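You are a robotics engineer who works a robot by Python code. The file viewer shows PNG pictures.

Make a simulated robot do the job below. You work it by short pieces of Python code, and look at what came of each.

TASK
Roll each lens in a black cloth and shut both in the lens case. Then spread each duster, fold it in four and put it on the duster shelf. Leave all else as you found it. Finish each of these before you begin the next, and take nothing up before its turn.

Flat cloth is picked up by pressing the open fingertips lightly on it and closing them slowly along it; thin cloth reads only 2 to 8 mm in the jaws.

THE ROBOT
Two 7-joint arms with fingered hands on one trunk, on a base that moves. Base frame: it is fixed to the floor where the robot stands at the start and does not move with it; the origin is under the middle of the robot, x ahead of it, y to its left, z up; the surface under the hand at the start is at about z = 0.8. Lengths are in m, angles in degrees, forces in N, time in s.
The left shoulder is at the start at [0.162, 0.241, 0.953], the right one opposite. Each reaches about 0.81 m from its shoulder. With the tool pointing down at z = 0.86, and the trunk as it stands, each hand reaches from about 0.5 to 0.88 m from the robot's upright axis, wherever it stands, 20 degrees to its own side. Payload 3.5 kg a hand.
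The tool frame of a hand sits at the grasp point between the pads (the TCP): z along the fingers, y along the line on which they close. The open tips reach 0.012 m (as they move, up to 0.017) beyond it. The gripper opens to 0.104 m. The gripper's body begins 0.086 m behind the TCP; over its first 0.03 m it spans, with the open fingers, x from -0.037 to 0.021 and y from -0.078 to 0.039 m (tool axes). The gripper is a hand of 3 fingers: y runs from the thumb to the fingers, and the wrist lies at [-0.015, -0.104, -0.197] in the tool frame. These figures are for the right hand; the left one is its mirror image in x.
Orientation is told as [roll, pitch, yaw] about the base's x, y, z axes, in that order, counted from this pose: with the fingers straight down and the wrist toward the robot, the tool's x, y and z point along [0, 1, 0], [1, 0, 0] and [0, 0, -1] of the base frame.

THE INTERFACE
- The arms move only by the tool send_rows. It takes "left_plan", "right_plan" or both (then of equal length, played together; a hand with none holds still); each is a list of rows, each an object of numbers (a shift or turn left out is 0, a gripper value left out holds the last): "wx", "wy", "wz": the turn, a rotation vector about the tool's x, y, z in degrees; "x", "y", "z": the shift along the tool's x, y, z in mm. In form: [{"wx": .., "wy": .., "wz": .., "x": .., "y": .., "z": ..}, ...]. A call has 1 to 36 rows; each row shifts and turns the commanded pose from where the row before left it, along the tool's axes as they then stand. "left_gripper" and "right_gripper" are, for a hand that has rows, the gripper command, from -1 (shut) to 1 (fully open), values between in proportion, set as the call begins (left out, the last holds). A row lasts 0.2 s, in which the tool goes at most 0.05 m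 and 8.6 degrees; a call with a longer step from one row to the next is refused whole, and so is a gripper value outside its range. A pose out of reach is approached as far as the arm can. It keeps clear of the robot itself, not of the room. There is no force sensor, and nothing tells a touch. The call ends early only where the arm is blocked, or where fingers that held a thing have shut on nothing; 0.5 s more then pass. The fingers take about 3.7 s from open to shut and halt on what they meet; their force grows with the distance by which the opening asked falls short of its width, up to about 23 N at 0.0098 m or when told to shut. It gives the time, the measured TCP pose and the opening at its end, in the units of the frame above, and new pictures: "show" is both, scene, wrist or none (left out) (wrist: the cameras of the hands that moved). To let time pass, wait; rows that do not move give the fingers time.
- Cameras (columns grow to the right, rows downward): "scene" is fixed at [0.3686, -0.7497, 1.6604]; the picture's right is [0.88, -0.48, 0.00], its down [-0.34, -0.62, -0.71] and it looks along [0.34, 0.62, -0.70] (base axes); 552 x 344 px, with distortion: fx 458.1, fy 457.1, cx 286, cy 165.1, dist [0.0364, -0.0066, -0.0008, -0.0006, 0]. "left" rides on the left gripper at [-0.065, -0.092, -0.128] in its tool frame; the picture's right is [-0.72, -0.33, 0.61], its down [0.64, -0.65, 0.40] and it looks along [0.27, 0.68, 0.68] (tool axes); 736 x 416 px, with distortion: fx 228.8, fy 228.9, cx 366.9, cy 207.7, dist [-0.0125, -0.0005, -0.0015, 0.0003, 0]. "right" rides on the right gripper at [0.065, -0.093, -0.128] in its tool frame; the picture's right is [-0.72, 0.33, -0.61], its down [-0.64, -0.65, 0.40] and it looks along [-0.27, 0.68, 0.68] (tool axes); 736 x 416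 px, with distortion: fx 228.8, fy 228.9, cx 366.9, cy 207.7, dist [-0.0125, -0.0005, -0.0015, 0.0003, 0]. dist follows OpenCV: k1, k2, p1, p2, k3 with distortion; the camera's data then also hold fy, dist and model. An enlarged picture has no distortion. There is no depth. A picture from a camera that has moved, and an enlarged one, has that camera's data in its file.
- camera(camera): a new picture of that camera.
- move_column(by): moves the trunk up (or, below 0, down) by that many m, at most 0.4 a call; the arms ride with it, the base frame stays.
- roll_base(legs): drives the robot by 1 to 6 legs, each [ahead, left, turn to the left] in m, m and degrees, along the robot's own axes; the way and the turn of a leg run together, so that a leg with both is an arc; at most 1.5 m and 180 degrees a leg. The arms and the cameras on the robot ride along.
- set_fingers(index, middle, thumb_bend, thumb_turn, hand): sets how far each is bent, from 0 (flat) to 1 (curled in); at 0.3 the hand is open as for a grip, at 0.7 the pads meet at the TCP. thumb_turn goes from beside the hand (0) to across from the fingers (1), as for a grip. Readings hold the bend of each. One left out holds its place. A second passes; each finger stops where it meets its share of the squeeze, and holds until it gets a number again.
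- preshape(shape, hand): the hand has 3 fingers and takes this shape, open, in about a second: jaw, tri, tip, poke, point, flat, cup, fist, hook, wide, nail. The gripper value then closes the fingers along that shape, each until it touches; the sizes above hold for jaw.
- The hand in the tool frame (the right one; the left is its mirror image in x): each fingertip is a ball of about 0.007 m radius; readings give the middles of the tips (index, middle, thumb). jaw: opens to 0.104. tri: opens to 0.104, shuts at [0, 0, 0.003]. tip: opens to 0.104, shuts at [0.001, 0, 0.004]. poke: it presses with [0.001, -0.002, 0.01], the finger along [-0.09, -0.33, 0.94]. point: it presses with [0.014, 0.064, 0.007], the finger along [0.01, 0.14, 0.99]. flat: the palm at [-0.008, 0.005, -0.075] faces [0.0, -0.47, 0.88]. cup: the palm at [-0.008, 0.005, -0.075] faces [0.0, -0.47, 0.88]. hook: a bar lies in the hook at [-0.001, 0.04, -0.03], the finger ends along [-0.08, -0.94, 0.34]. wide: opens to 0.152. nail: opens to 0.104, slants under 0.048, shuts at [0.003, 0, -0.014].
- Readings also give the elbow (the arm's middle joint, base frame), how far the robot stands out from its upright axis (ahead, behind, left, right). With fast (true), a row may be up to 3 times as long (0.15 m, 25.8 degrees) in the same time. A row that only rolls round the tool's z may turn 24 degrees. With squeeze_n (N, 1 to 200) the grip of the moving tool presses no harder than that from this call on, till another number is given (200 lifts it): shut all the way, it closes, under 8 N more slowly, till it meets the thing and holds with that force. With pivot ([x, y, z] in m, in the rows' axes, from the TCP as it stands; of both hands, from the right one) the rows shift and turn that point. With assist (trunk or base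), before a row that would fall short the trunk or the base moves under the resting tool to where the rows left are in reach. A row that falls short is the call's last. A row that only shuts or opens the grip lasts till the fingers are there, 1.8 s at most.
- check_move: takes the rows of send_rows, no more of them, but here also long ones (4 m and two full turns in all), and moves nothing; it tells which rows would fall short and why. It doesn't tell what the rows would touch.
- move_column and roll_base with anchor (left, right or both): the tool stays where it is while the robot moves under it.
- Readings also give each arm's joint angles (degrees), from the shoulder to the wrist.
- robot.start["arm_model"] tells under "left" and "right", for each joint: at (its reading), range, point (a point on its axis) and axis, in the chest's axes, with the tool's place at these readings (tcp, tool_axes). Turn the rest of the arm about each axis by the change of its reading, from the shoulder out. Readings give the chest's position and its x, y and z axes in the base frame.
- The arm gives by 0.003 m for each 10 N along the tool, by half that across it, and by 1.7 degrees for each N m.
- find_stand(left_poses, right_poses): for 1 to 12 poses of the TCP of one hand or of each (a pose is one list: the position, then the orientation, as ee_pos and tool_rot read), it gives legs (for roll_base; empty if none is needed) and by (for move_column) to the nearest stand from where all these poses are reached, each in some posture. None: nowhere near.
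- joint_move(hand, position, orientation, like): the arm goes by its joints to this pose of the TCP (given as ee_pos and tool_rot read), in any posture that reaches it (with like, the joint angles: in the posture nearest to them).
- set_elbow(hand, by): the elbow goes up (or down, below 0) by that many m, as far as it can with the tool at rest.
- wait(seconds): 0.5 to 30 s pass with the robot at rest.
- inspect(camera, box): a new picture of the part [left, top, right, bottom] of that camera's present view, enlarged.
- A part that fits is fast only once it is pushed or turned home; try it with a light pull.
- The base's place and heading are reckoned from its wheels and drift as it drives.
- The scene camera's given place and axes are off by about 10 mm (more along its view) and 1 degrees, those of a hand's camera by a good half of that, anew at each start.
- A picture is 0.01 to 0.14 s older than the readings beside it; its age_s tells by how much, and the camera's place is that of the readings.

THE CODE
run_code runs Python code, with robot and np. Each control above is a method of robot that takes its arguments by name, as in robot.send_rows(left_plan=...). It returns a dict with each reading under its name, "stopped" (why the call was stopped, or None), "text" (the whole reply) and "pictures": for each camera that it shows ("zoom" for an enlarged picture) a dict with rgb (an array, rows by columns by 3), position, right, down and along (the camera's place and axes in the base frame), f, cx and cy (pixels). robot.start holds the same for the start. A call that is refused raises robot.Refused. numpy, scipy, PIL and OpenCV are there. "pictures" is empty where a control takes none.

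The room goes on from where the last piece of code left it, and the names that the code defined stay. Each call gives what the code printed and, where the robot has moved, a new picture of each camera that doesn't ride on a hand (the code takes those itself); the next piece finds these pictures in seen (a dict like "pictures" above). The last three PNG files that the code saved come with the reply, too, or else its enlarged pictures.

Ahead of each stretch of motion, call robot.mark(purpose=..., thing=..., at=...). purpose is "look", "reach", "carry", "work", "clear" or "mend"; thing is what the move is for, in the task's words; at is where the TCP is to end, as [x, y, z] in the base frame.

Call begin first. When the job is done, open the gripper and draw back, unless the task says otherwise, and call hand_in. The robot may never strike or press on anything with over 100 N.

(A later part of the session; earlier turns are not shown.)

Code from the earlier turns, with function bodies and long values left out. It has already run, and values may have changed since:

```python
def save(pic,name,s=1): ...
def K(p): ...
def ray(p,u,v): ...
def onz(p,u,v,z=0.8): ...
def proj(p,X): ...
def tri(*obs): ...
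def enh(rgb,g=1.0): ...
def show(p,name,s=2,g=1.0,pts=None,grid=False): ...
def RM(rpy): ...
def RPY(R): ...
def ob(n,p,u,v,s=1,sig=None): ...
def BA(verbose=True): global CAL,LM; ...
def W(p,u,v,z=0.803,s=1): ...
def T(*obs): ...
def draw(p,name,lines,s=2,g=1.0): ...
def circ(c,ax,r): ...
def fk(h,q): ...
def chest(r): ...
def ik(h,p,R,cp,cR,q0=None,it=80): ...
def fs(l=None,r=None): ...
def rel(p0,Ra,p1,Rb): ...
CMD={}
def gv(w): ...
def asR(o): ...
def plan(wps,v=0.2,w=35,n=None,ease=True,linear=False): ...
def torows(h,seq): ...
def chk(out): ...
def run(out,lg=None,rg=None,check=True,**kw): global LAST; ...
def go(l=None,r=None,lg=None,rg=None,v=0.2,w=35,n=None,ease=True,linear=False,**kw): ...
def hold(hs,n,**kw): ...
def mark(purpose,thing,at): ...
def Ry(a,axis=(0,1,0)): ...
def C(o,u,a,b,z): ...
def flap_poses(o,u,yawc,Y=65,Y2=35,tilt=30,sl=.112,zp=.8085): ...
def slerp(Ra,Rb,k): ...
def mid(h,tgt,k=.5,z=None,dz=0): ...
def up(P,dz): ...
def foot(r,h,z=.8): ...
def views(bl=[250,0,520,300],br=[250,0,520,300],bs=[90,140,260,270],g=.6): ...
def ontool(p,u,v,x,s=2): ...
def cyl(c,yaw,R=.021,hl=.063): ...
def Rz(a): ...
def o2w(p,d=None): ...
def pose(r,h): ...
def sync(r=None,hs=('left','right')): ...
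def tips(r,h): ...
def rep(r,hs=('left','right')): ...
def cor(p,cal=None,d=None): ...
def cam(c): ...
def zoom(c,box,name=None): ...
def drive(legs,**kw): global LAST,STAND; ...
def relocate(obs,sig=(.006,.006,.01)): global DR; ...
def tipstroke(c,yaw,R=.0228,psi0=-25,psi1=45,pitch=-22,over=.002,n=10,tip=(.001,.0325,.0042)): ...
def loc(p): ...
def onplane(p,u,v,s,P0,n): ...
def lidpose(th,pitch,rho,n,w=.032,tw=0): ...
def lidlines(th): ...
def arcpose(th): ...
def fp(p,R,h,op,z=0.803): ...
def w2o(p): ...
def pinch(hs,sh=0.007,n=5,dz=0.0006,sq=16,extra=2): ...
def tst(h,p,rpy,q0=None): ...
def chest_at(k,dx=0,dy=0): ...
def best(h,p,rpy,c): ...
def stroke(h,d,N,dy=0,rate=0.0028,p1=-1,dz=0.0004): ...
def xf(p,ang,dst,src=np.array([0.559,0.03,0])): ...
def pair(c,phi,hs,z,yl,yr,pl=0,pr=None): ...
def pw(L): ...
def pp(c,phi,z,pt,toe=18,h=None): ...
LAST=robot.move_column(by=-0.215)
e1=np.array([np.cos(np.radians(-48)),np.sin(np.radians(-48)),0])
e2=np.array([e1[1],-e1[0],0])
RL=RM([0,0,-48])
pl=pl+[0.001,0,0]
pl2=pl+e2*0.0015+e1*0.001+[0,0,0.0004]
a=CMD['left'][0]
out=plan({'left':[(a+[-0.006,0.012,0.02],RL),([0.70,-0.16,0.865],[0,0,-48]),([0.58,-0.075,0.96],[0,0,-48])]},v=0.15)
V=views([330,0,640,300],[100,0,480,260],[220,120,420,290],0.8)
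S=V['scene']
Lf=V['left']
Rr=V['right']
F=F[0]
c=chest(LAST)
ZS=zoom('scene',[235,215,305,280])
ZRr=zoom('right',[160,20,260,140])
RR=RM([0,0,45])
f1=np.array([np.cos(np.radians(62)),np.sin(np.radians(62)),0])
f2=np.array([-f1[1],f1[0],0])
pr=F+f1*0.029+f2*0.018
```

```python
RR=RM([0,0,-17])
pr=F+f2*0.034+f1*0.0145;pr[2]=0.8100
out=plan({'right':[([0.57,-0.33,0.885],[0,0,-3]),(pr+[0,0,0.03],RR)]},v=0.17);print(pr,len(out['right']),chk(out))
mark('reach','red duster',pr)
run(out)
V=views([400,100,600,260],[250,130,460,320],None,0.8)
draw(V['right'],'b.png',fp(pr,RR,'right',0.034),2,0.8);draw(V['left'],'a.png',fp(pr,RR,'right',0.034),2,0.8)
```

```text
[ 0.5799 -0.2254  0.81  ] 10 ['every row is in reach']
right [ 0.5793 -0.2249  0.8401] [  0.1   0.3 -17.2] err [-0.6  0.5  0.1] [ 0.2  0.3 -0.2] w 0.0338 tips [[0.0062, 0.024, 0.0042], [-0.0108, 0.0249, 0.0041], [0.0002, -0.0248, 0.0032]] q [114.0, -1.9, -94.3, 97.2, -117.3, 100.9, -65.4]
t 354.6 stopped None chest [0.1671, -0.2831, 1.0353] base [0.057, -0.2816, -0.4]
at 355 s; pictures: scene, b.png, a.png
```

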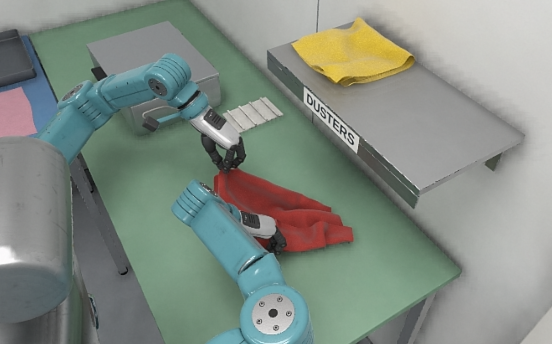

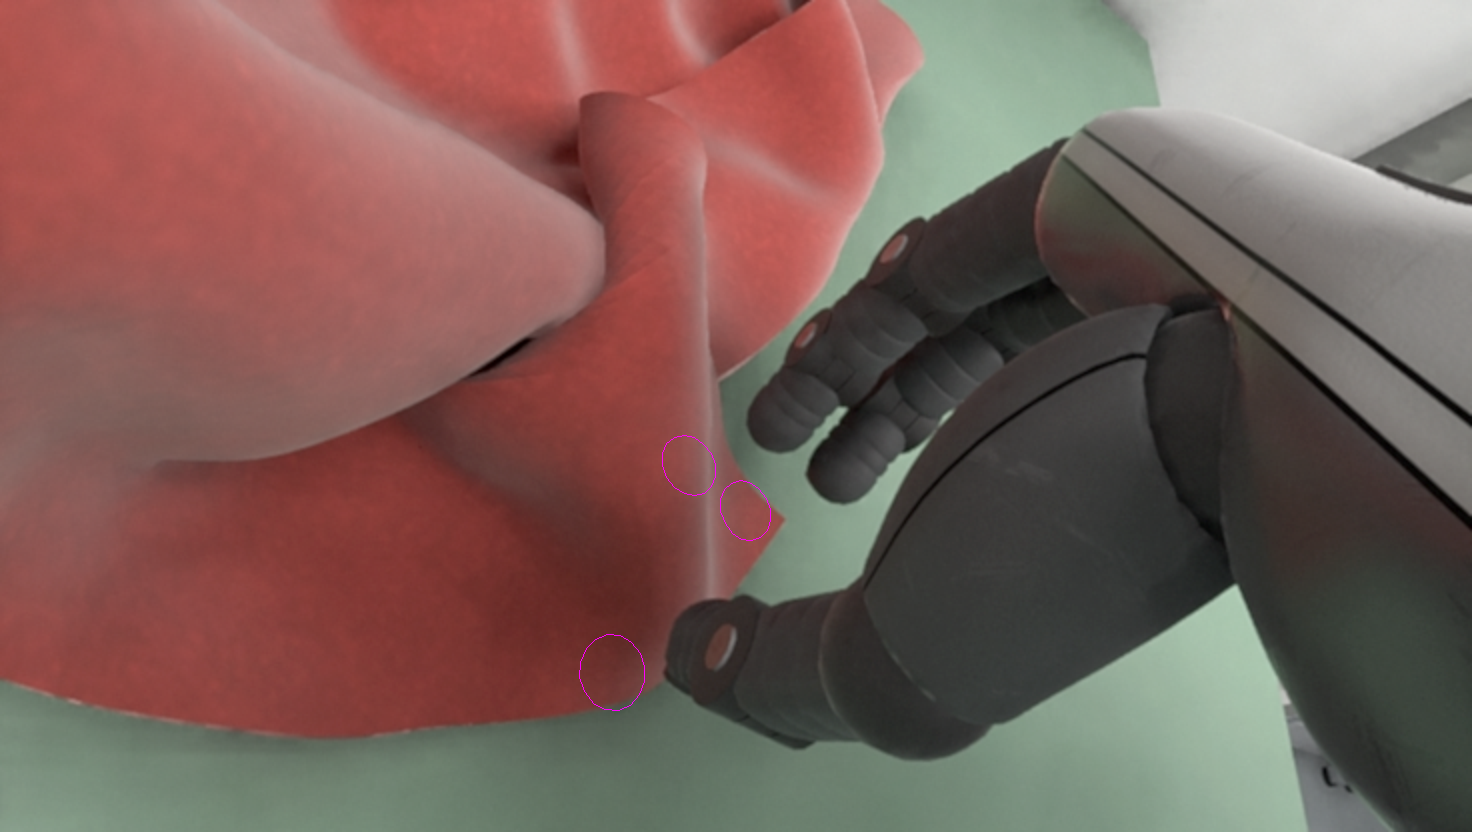

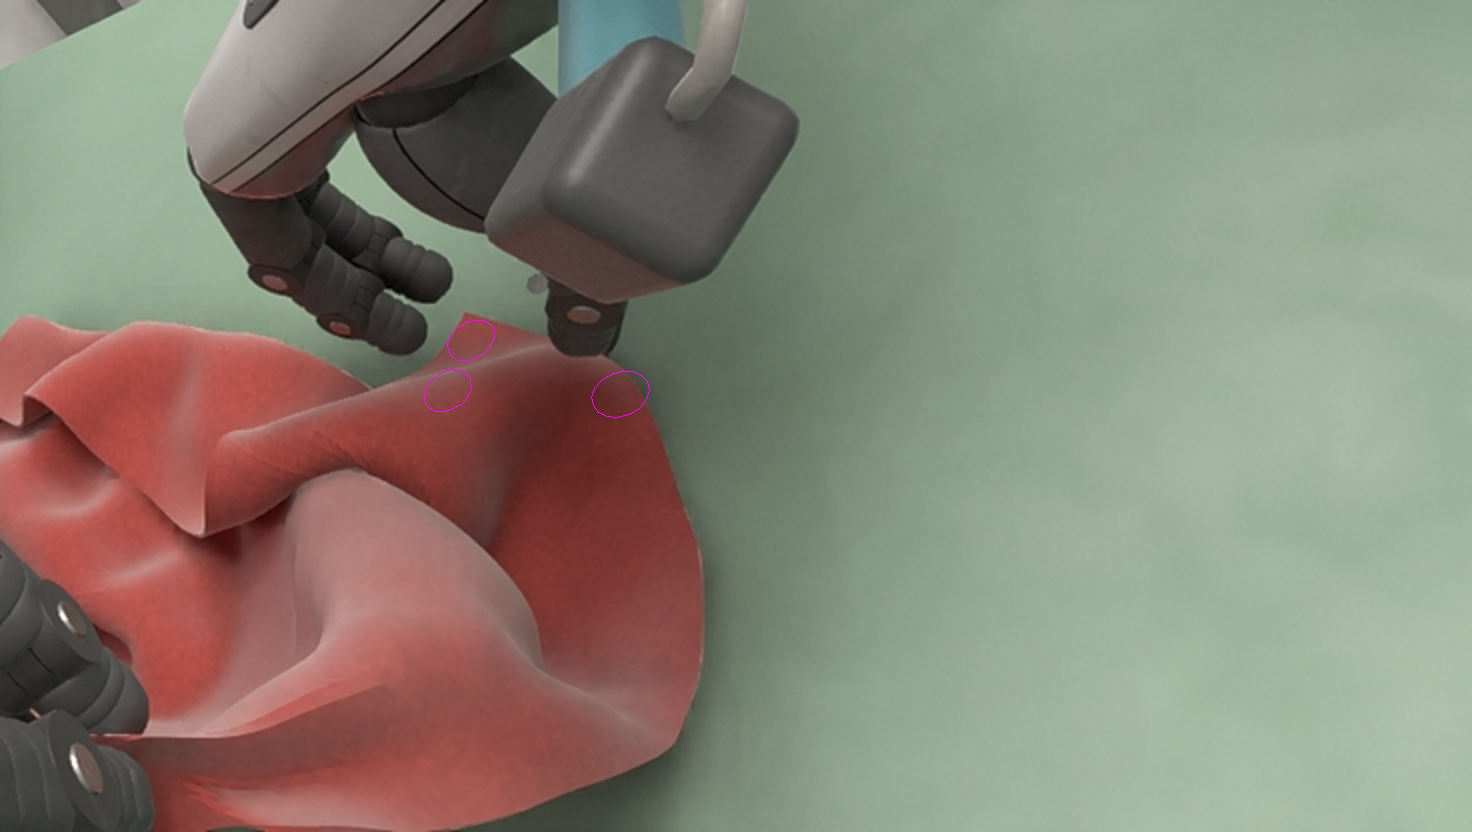

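```python
pr2=pr+f1*0.001+f2*0.001+[0,0,0.0002]
go(r=[(pr2,RR)],n=4)
V=views([400,100,600,260],[290,170,420,300],None,0.8)
```

```text
right [ 0.5793 -0.2239  0.8122] [  0.2   0.1 -17.1] err [-0.2  0.1  2. ] [ 0.2  0.  -0.1] w 0.0341 tips [[0.0053, 0.023, 0.0038], [-0.0108, 0.0249, 0.0041], [0.0002, -0.0248, 0.0032]] q [111.5, -2.4, -97.2, 97.1, -120.1, 98.9, -63.7]
t 355.9 stopped None chest [0.1668, -0.2833, 1.0354] base [0.057, -0.2816, -0.4]
at 356 s; pictures: scene, a.png, b.png
```

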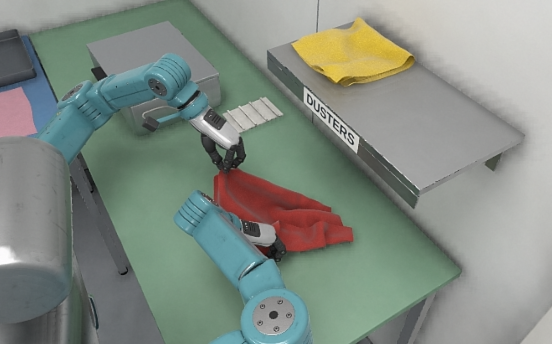

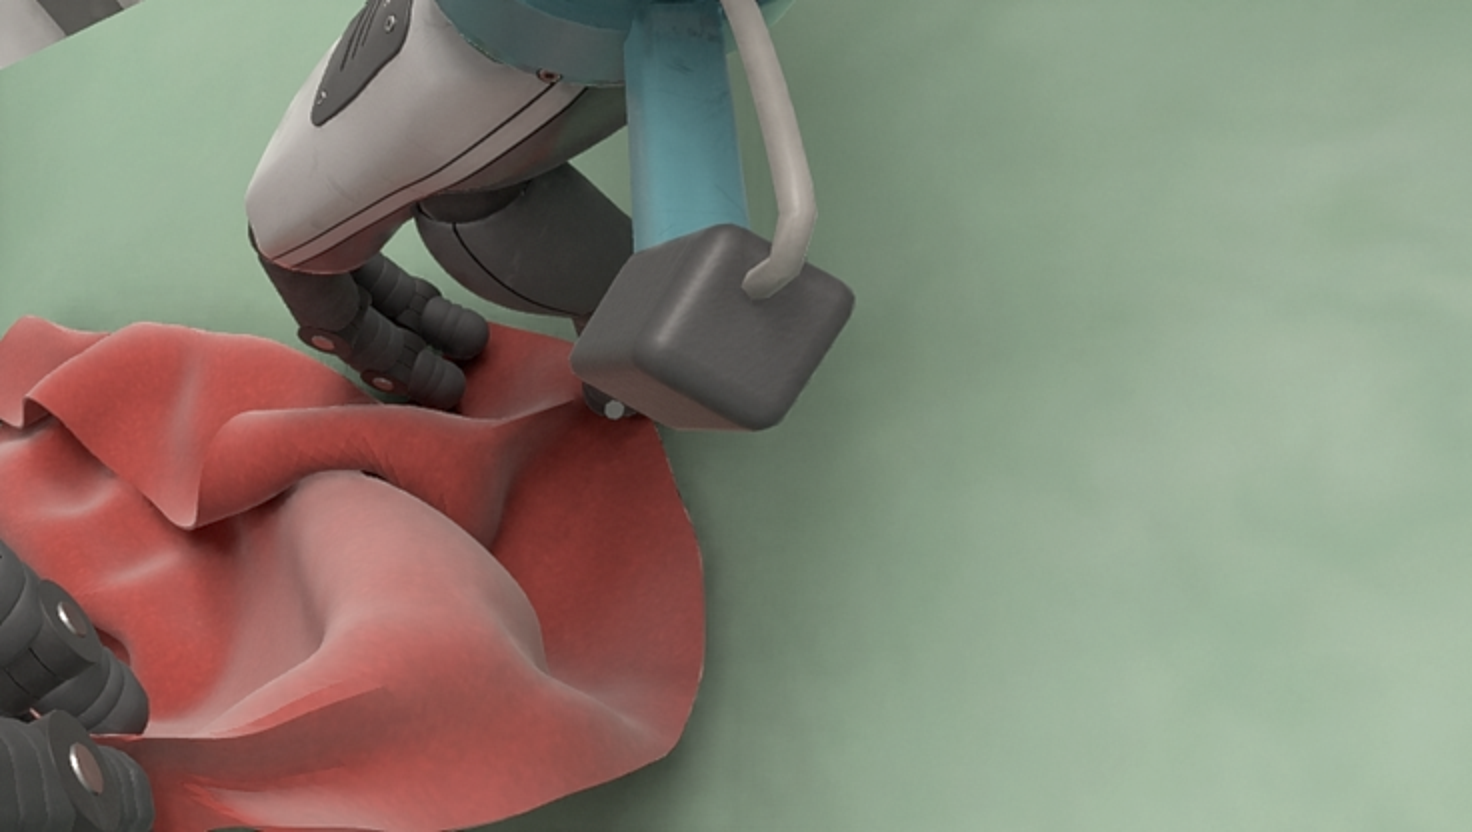

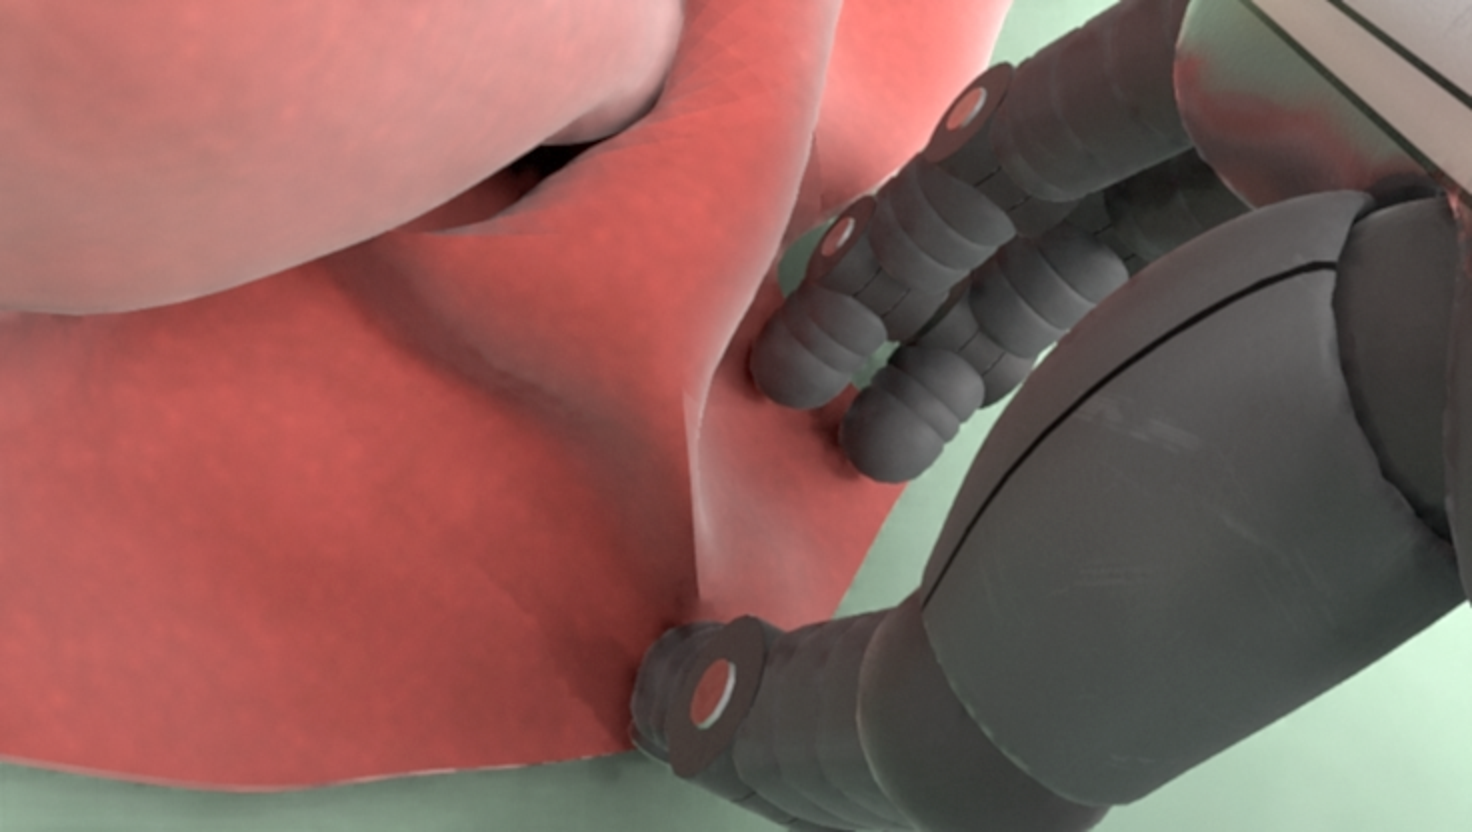

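```python
import inspect as _i
print(CMD)
rep(LAST)
V=views()
```

```text
{'left': (array([ 0.58 , -0.075,  0.96 ]), array([[ 0.7431,  0.6691,  0.    ],
       [ 0.6691, -0.7431,  0.    ],
       [-0.    ,  0.    , -1.    ]])), 'right': (array([ 0.5795, -0.224 ,  0.8102]), array([[ 0.2924,  0.9563, -0.    ],
       [ 0.9563, -0.2924,  0.    ],
       [ 0.    , -0.    , -1.    ]]))}
left [ 0.5797 -0.0749  0.9592] [  0.   -0.2 -48. ] err [-0.3  0.1 -0.8] [-0.1 -0.1  0. ] w 0.0 tips [[-0.0058, 0.0026, 0.0032], [0.0106, 0.0018, 0.0026], [0.0012, -0.0097, 0.003]] q [96.5, 58.0, -50.0, 115.1, 92.8, -83.2, 7.7]
right [ 0.5793 -0.2239  0.8122] [  0.2   0.1 -17.1] err [-0.2  0.1  2. ] [ 0.2  0.  -0.1] w 0.0341 tips [[0.0053, 0.023, 0.0038], [-0.0108, 0.0249, 0.0041], [0.0002, -0.0248, 0.0032]] q [111.5, -2.4, -97.2, 97.1, -120.1, 98.9, -63.7]
t 355.9 stopped None chest [0.1668, -0.2833, 1.0354] base [0.057, -0.2816, -0.4]
at 356 s; pictures: a.png, b.png, c.png
```

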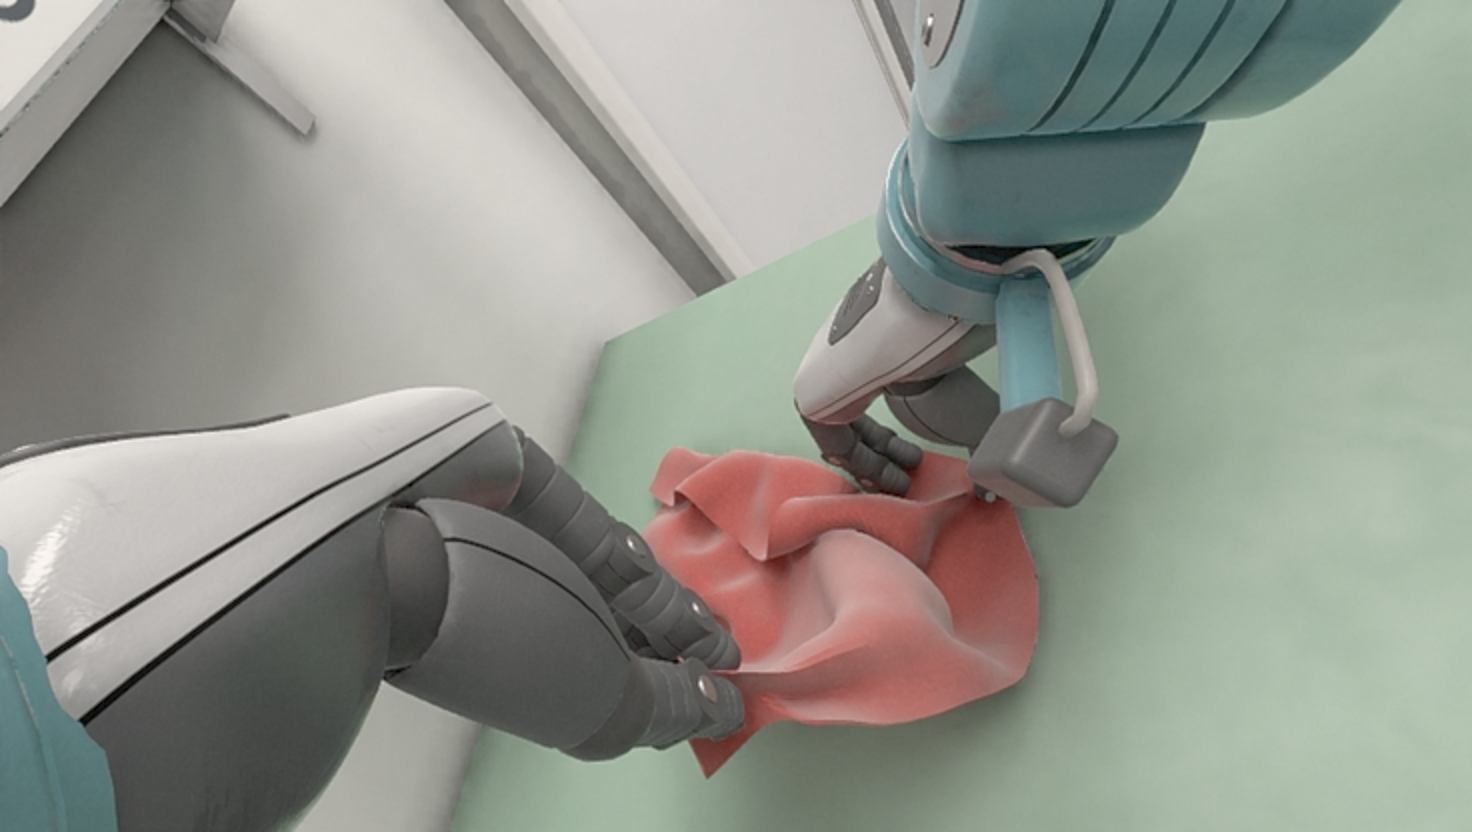

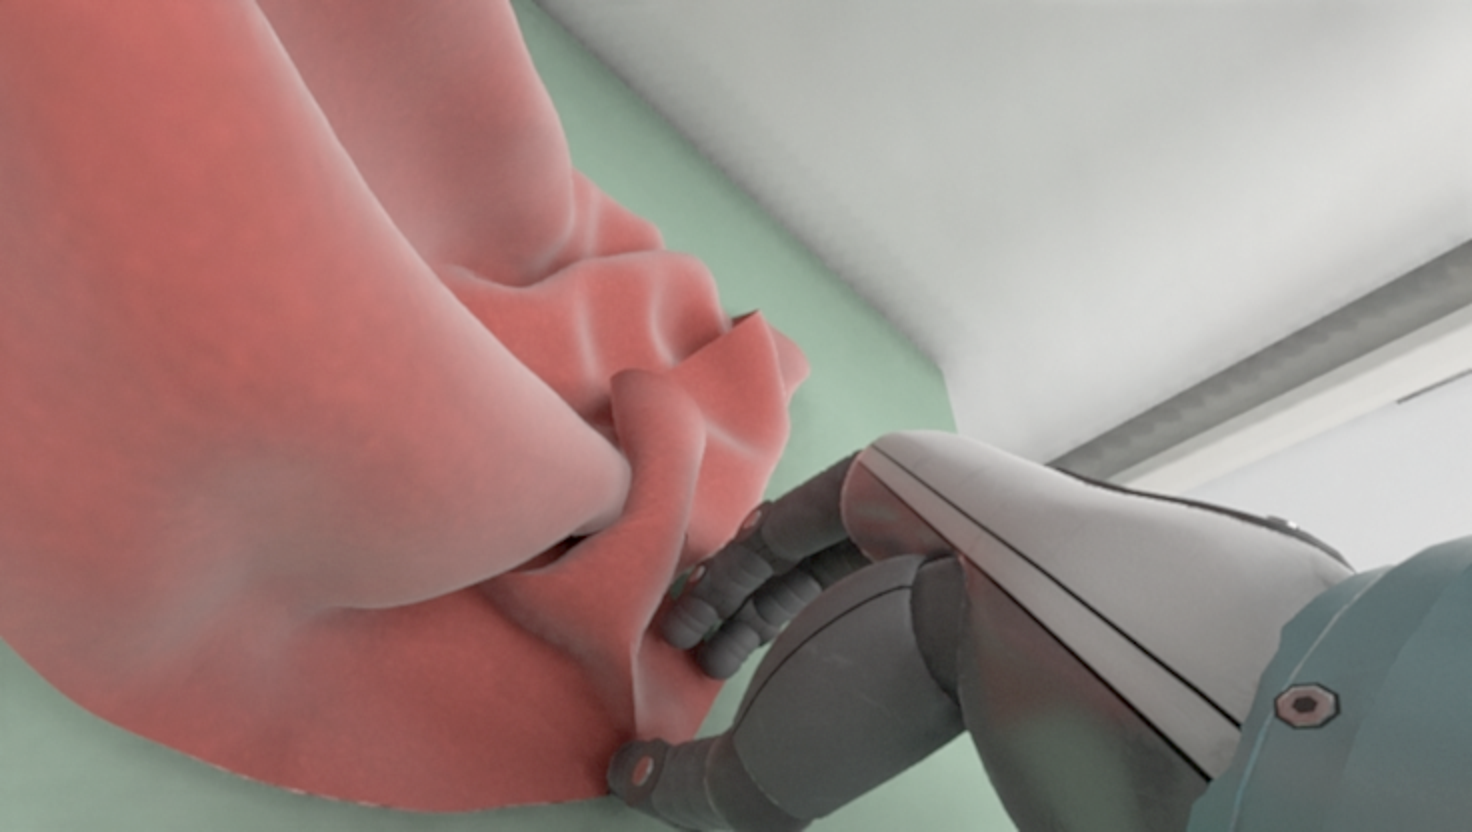

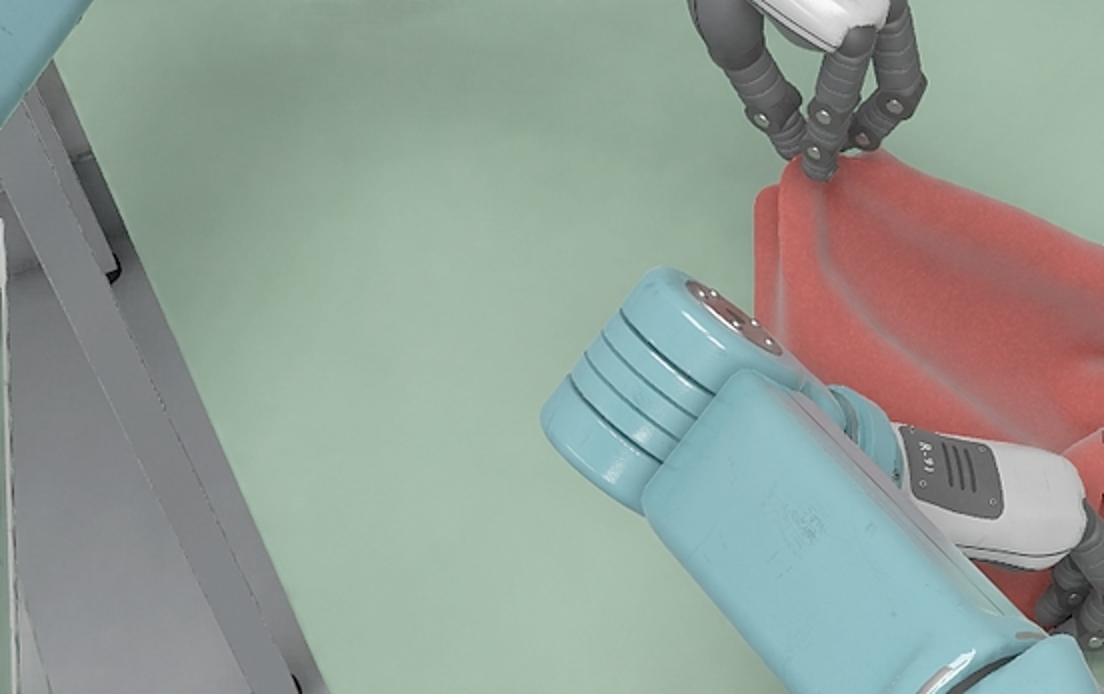

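```python
mark('reach','red duster',[0.575,-0.2225,0.810])
r=pinch(['right'],sh=-0.005,n=6,dz=0,extra=3)
rep(LAST)
V=views(bs=[150,140,380,300])
```

```text
right [ 0.5748 -0.2221  0.8127] [  0.2   0.2 -17.1] err [0.1 0.5 2.5] [ 0.2  0.1 -0.1] w 0.0 tips [[0.0073, 0.0026, 0.0036], [-0.0114, 0.0011, 0.0034], [0.0001, -0.0097, 0.0026]] q [111.5, -2.7, -97.1, 97.6, -119.8, 99.4, -63.0]
t 359.6 stopped None chest [0.1669, -0.2832, 1.0353] base [0.057, -0.2816, -0.4]
left [ 0.5797 -0.0748  0.9592] [  0.   -0.2 -48. ] err [-0.3  0.2 -0.8] [-0.1 -0.1  0. ] w 0.0 tips [[-0.0058, 0.0026, 0.0032], [0.0106, 0.0018, 0.0026], [0.0012, -0.0097, 0.003]] q [96.5, 58.0, -50.0, 115.1, 92.8, -83.2, 7.7]
right [ 0.5748 -0.2221  0.8127] [  0.2   0.2 -17.1] err [0.1 0.5 2.5] [ 0.2  0.1 -0.1] w 0.0 tips [[0.0073, 0.0026, 0.0036], [-0.0114, 0.0011, 0.0034], [0.0001, -0.0097, 0.0026]] q [111.5, -2.7, -97.1, 97.6, -119.8, 99.4, -63.0]
t 359.6 stopped None chest [0.1669, -0.2832, 1.0353] base [0.057, -0.2816, -0.4]
at 360 s; pictures: scene, a.png, b.png, c.png
```

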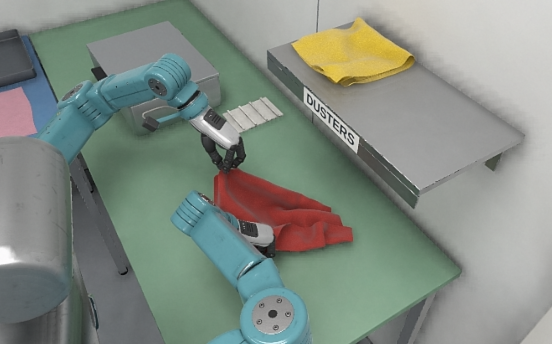

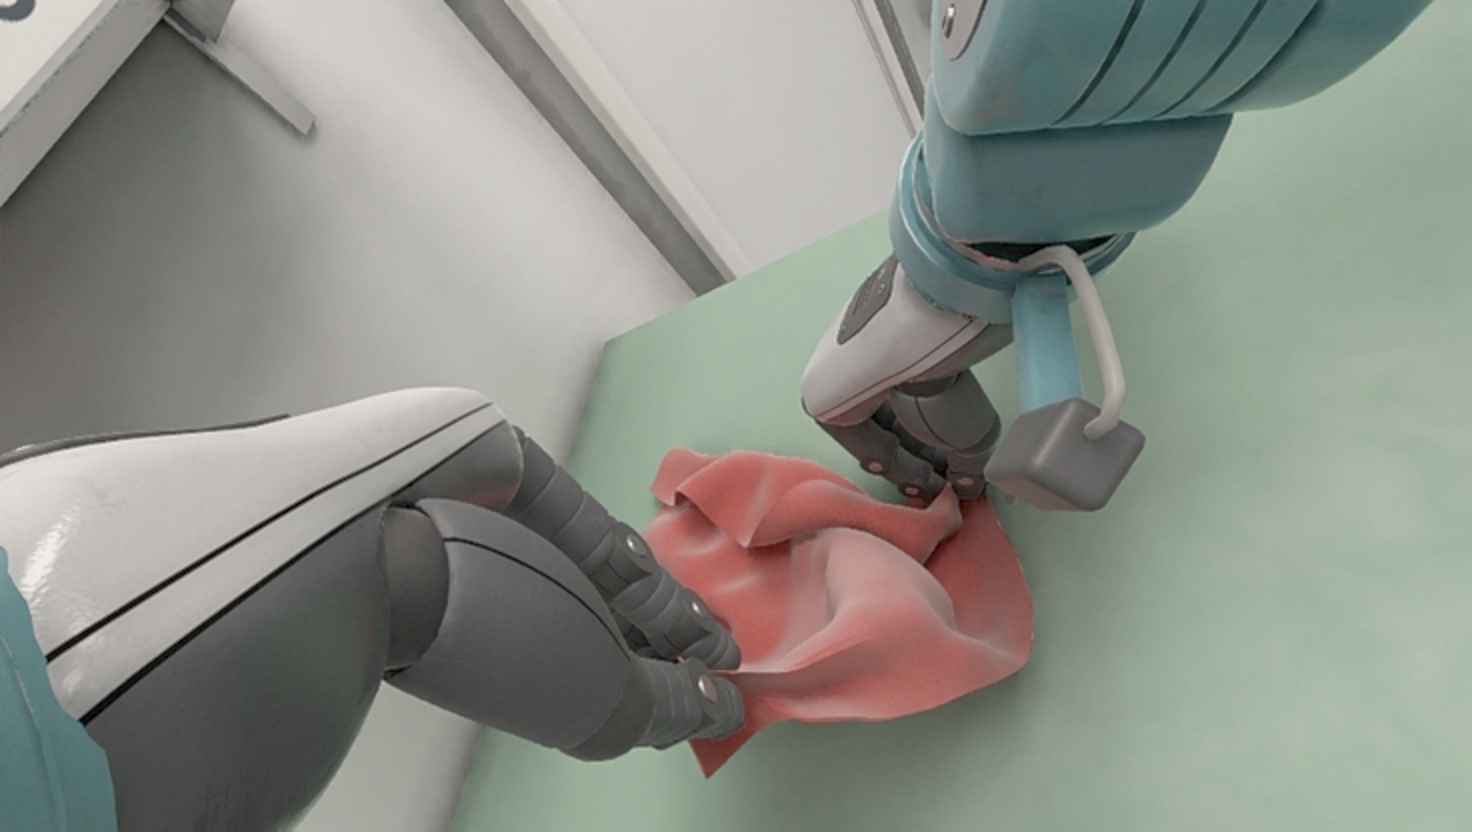

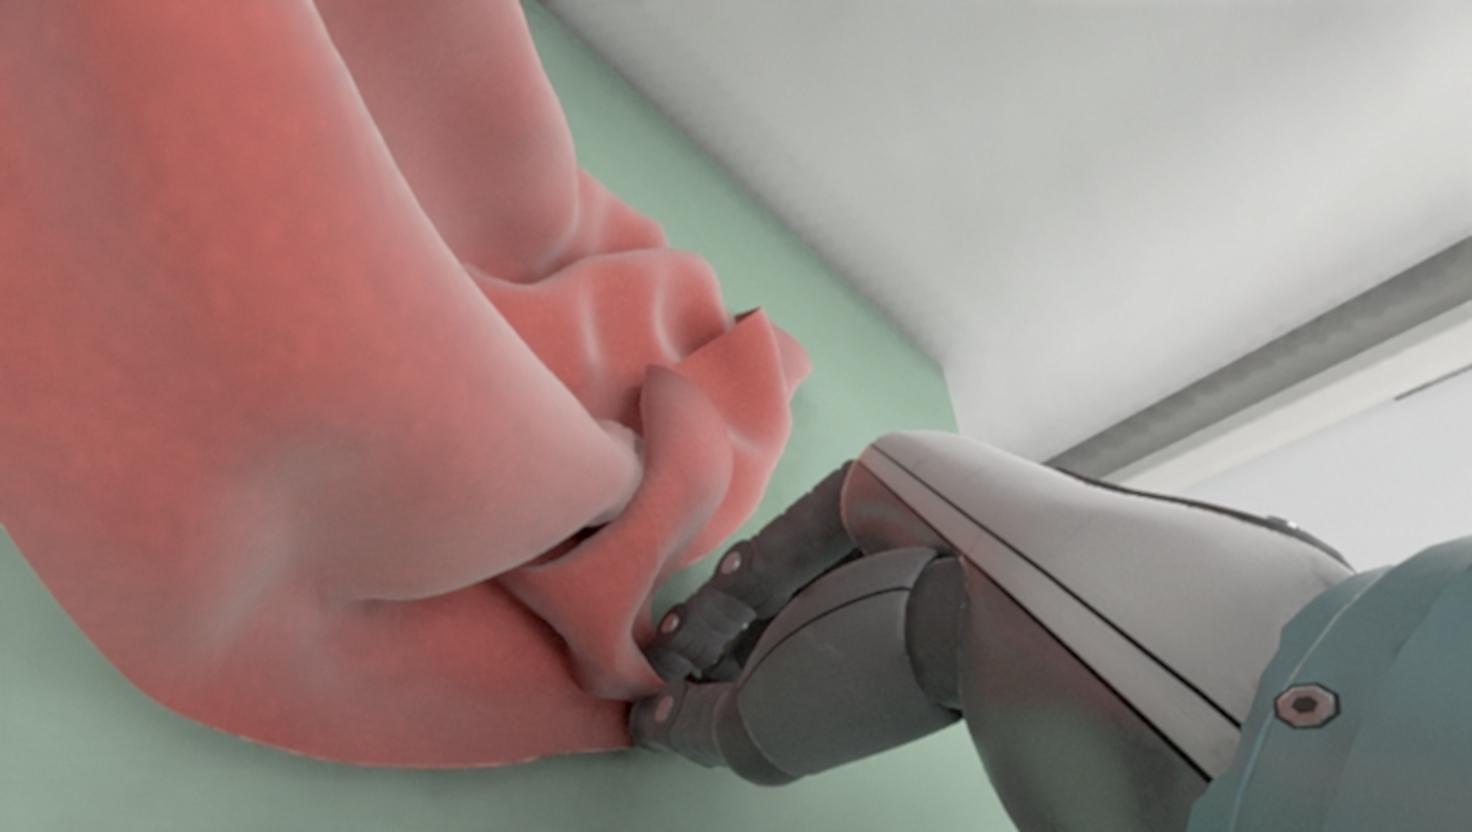

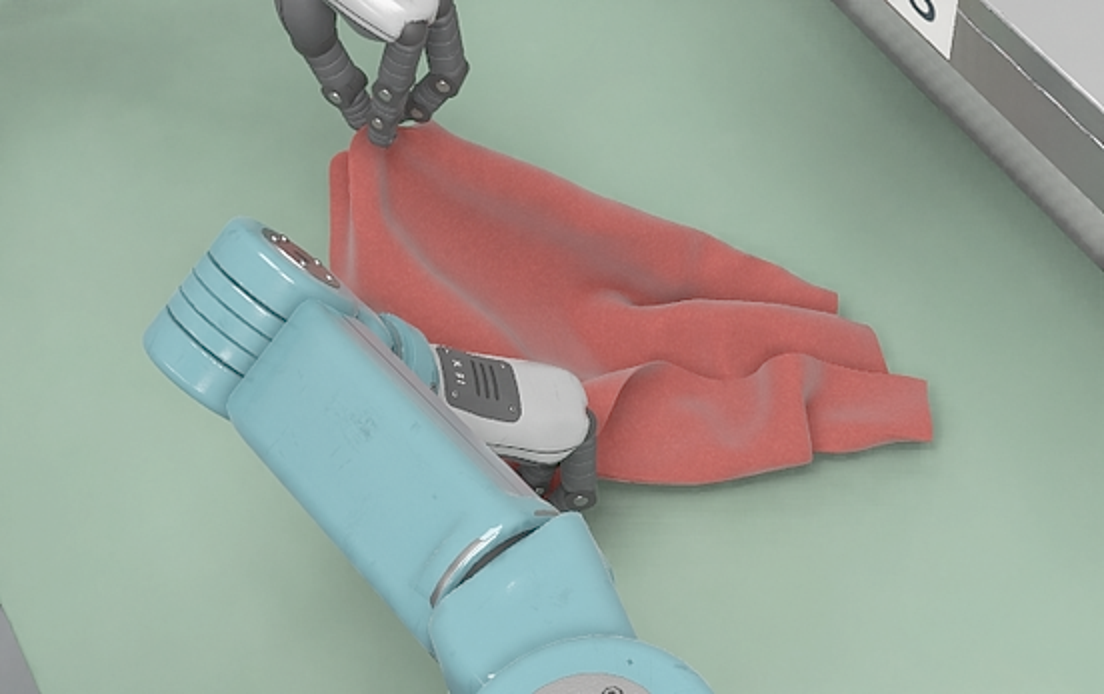

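```python
out=plan({'left':[([0.59,-0.072,0.955],[0,0,-38]),([0.615,-0.068,0.94],[0,0,-15])],
          'right':[([0.58,-0.24,0.86],[0,0,-20]),([0.615,-0.325,0.94],[0,0,-35])]},v=0.12,w=30)
print(len(out['left']));print(chk(out))
ch=chest(LAST);print(ch)
import copy
for yaw in [-60,-45,-35,-20,0]:
    res=[]
    for (x,z,pt) in [(0.69,1.11,-30),(0.632,1.035,-17),(0.55,0.95,-2),(0.462,0.872,13),(0.40,0.843,24),(0.315,0.84,24)]:
        c2=copy.deepcopy(ch)
        try:
            c2[0][2]+=0.215
        except Exception as e:
            print(e);break
        res.append(round(float(best('right',[x,-0.345,z],[0,pt,yaw],c2)[0]),1))
    print(yaw,res)
```

```text
10
['every row is in reach']
(array([ 0.1669, -0.2832,  1.0353]), array([[ 0.9531,  0.0033,  0.3027],
       [-0.0031,  1.    , -0.001 ],
       [-0.3027,  0.    ,  0.9531]]))
-60 [5.6, 12.5, 20.1, 25.1, 19.6, 10.1]
-45 [12.9, 17.3, 22.2, 25.1, 18.7, 9.2]
-35 [17.2, 20.1, 23.6, 23.0, 18.3, 8.7]
-20 [23.8, 24.8, 24.2, 20.4, 17.8, 8.1]
0 [14.8, 20.4, 18.7, 18.0, 17.7, 7.7]
at 360 s; pictures: scene
```

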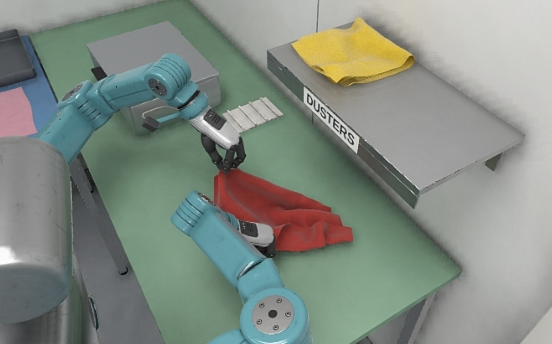

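```python
mark('work','red duster',[0.615,-0.325,1.155])
run(out)
print(LAST['stopped'])
LAST=robot.move_column(by=0.215);sync();rep(LAST)
V=views(bs=[150,60,400,300])
```

```text
left [ 0.6154 -0.0678  0.9393] [ -0.1   0.  -15. ] err [ 0.4  0.2 -0.7] [-0.1  0.   0. ] w 0.0 tips [[-0.0058, 0.0026, 0.0032], [0.0106, 0.0018, 0.0026], [0.0019, -0.0095, 0.0037]] q [99.1, 54.8, -57.4, 118.5, 71.4, -88.4, 43.0]
right [ 0.6157 -0.3249  0.9397] [ -0.1  -0.1 -34.9] err [ 0.7  0.1 -0.3] [-0.1 -0.   0.1] w 0.0 tips [[0.0073, 0.0026, 0.0036], [-0.0114, 0.0011, 0.0034], [0.0001, -0.0097, 0.0026]] q [134.5, 9.8, -100.0, 97.2, -96.7, 100.4, -62.4]
t 362.2 stopped None chest [0.1671, -0.2831, 1.0356] base [0.057, -0.2816, -0.4]
None
left [ 0.6152 -0.0678  1.153 ] [ -0.2   0.1 -15. ] err [0. 0. 0.] [0. 0. 0.] w 0.0 tips [[-0.0058, 0.0026, 0.0032], [0.0106, 0.0018, 0.0026], [0.0019, -0.0095, 0.0037]] q [77.6, 40.6, -44.2, 100.3, 60.2, -93.5, 28.7]
right [ 0.6154 -0.325   1.1532] [  0.2   0.  -34.9] err [0. 0. 0.] [0. 0. 0.] w 0.0 tips [[0.0073, 0.0026, 0.0036], [-0.0114, 0.0011, 0.0034], [0.0001, -0.0097, 0.0026]] q [117.6, 6.2, -101.1, 79.1, -102.6, 95.9, -75.4]
t 365.4 stopped None chest [0.0925, -0.283, 1.2501] base [0.0571, -0.2816, -0.4]
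at 366 s; pictures: scene, a.png, b.png, c.png
```

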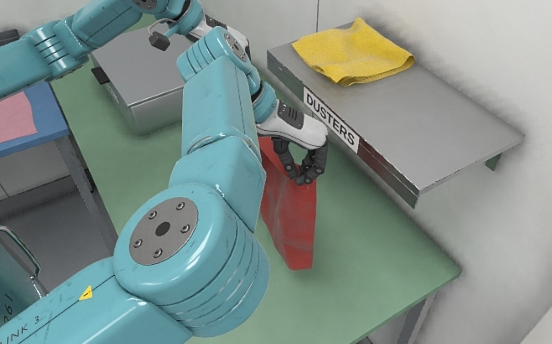

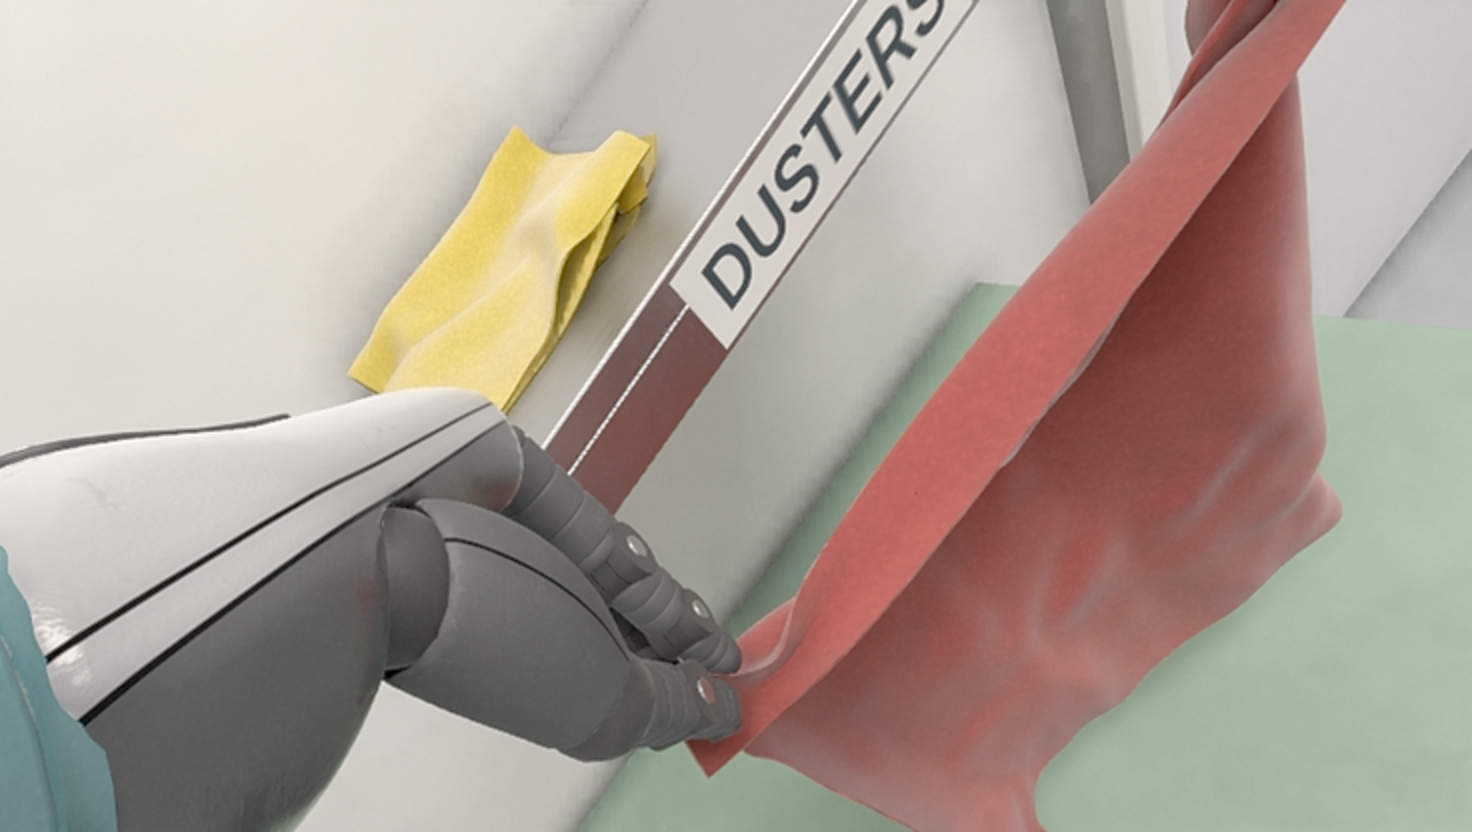

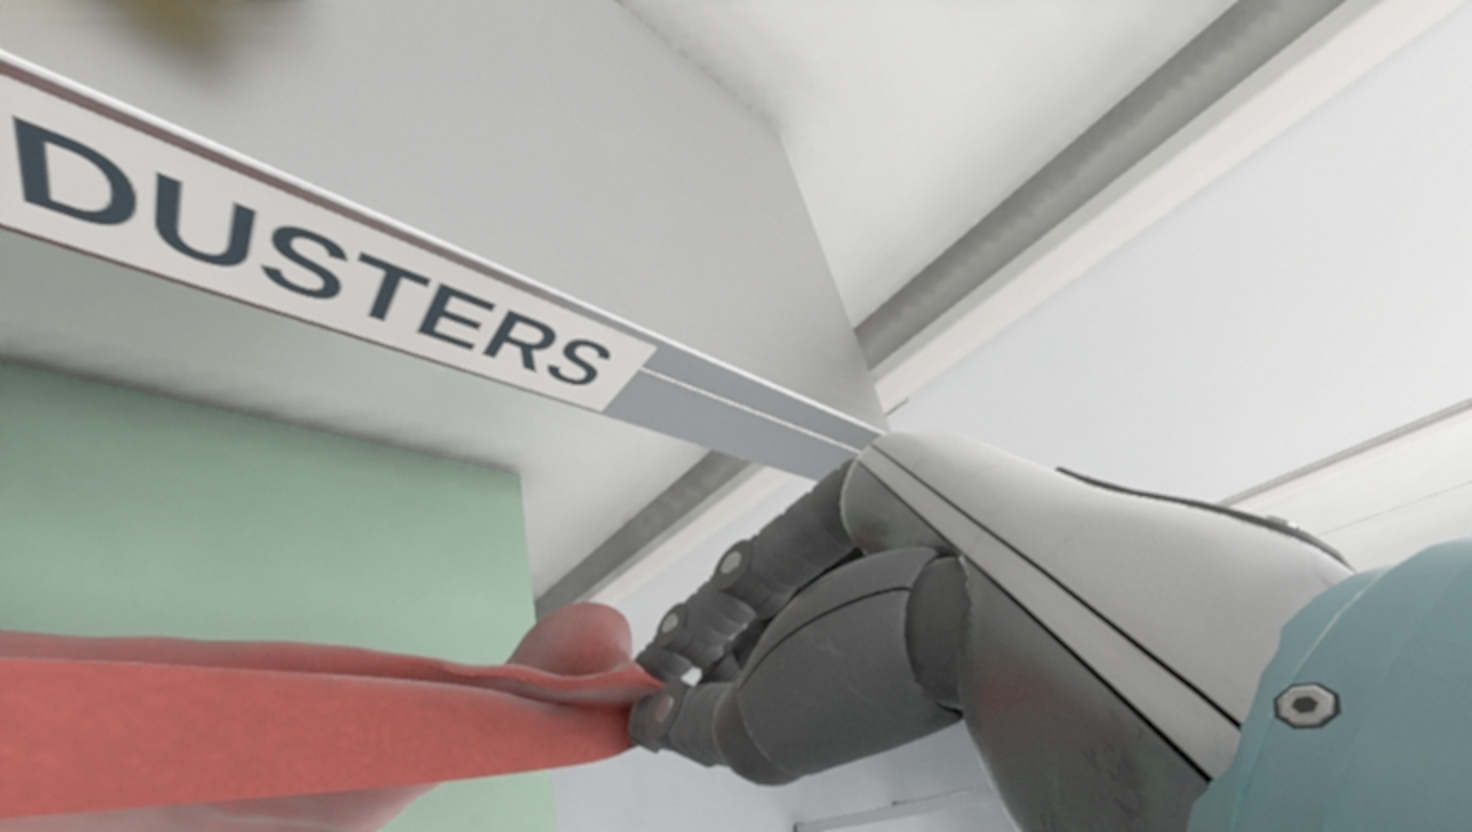

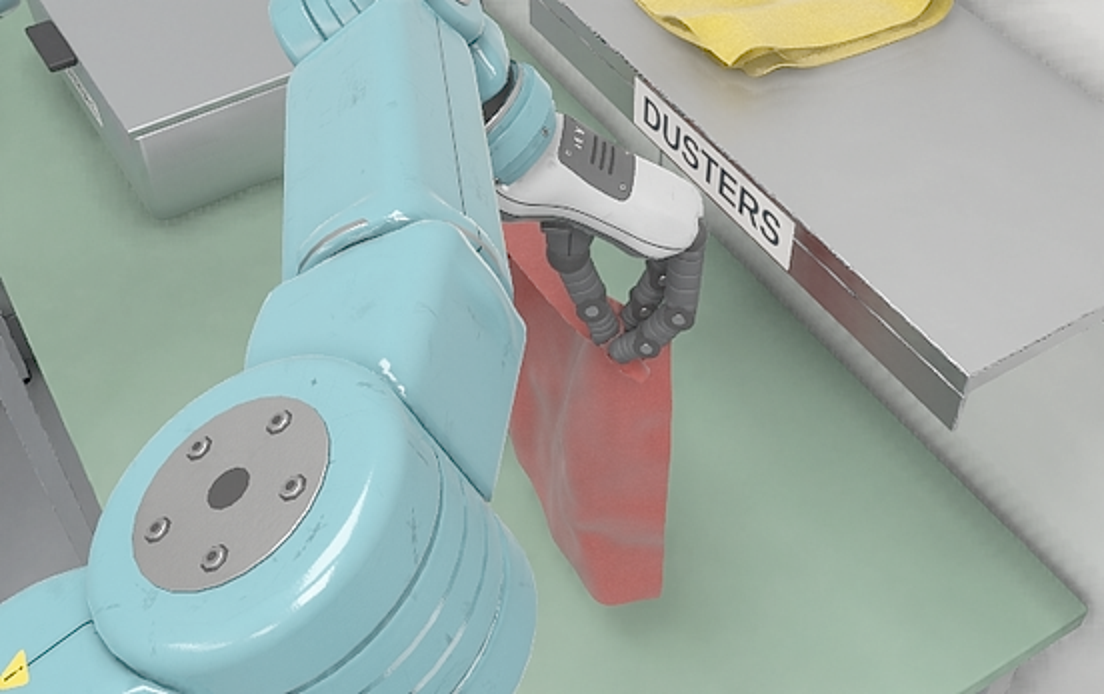

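```python
zl=zoom('left',[440,0,736,416],'a.png')
zs=zoom('scene',[245,125,335,280],'b.png')
zr=zoom('right',[180,250,400,416],'c.png')
print(type(V), V.keys() if isinstance(V,dict) else len(V))
```

```text
<class 'dict'> dict_keys(['left', 'right', 'scene'])
at 369 s; pictures: 740_zoom.png, 741_zoom.png, 742_zoom.png
```

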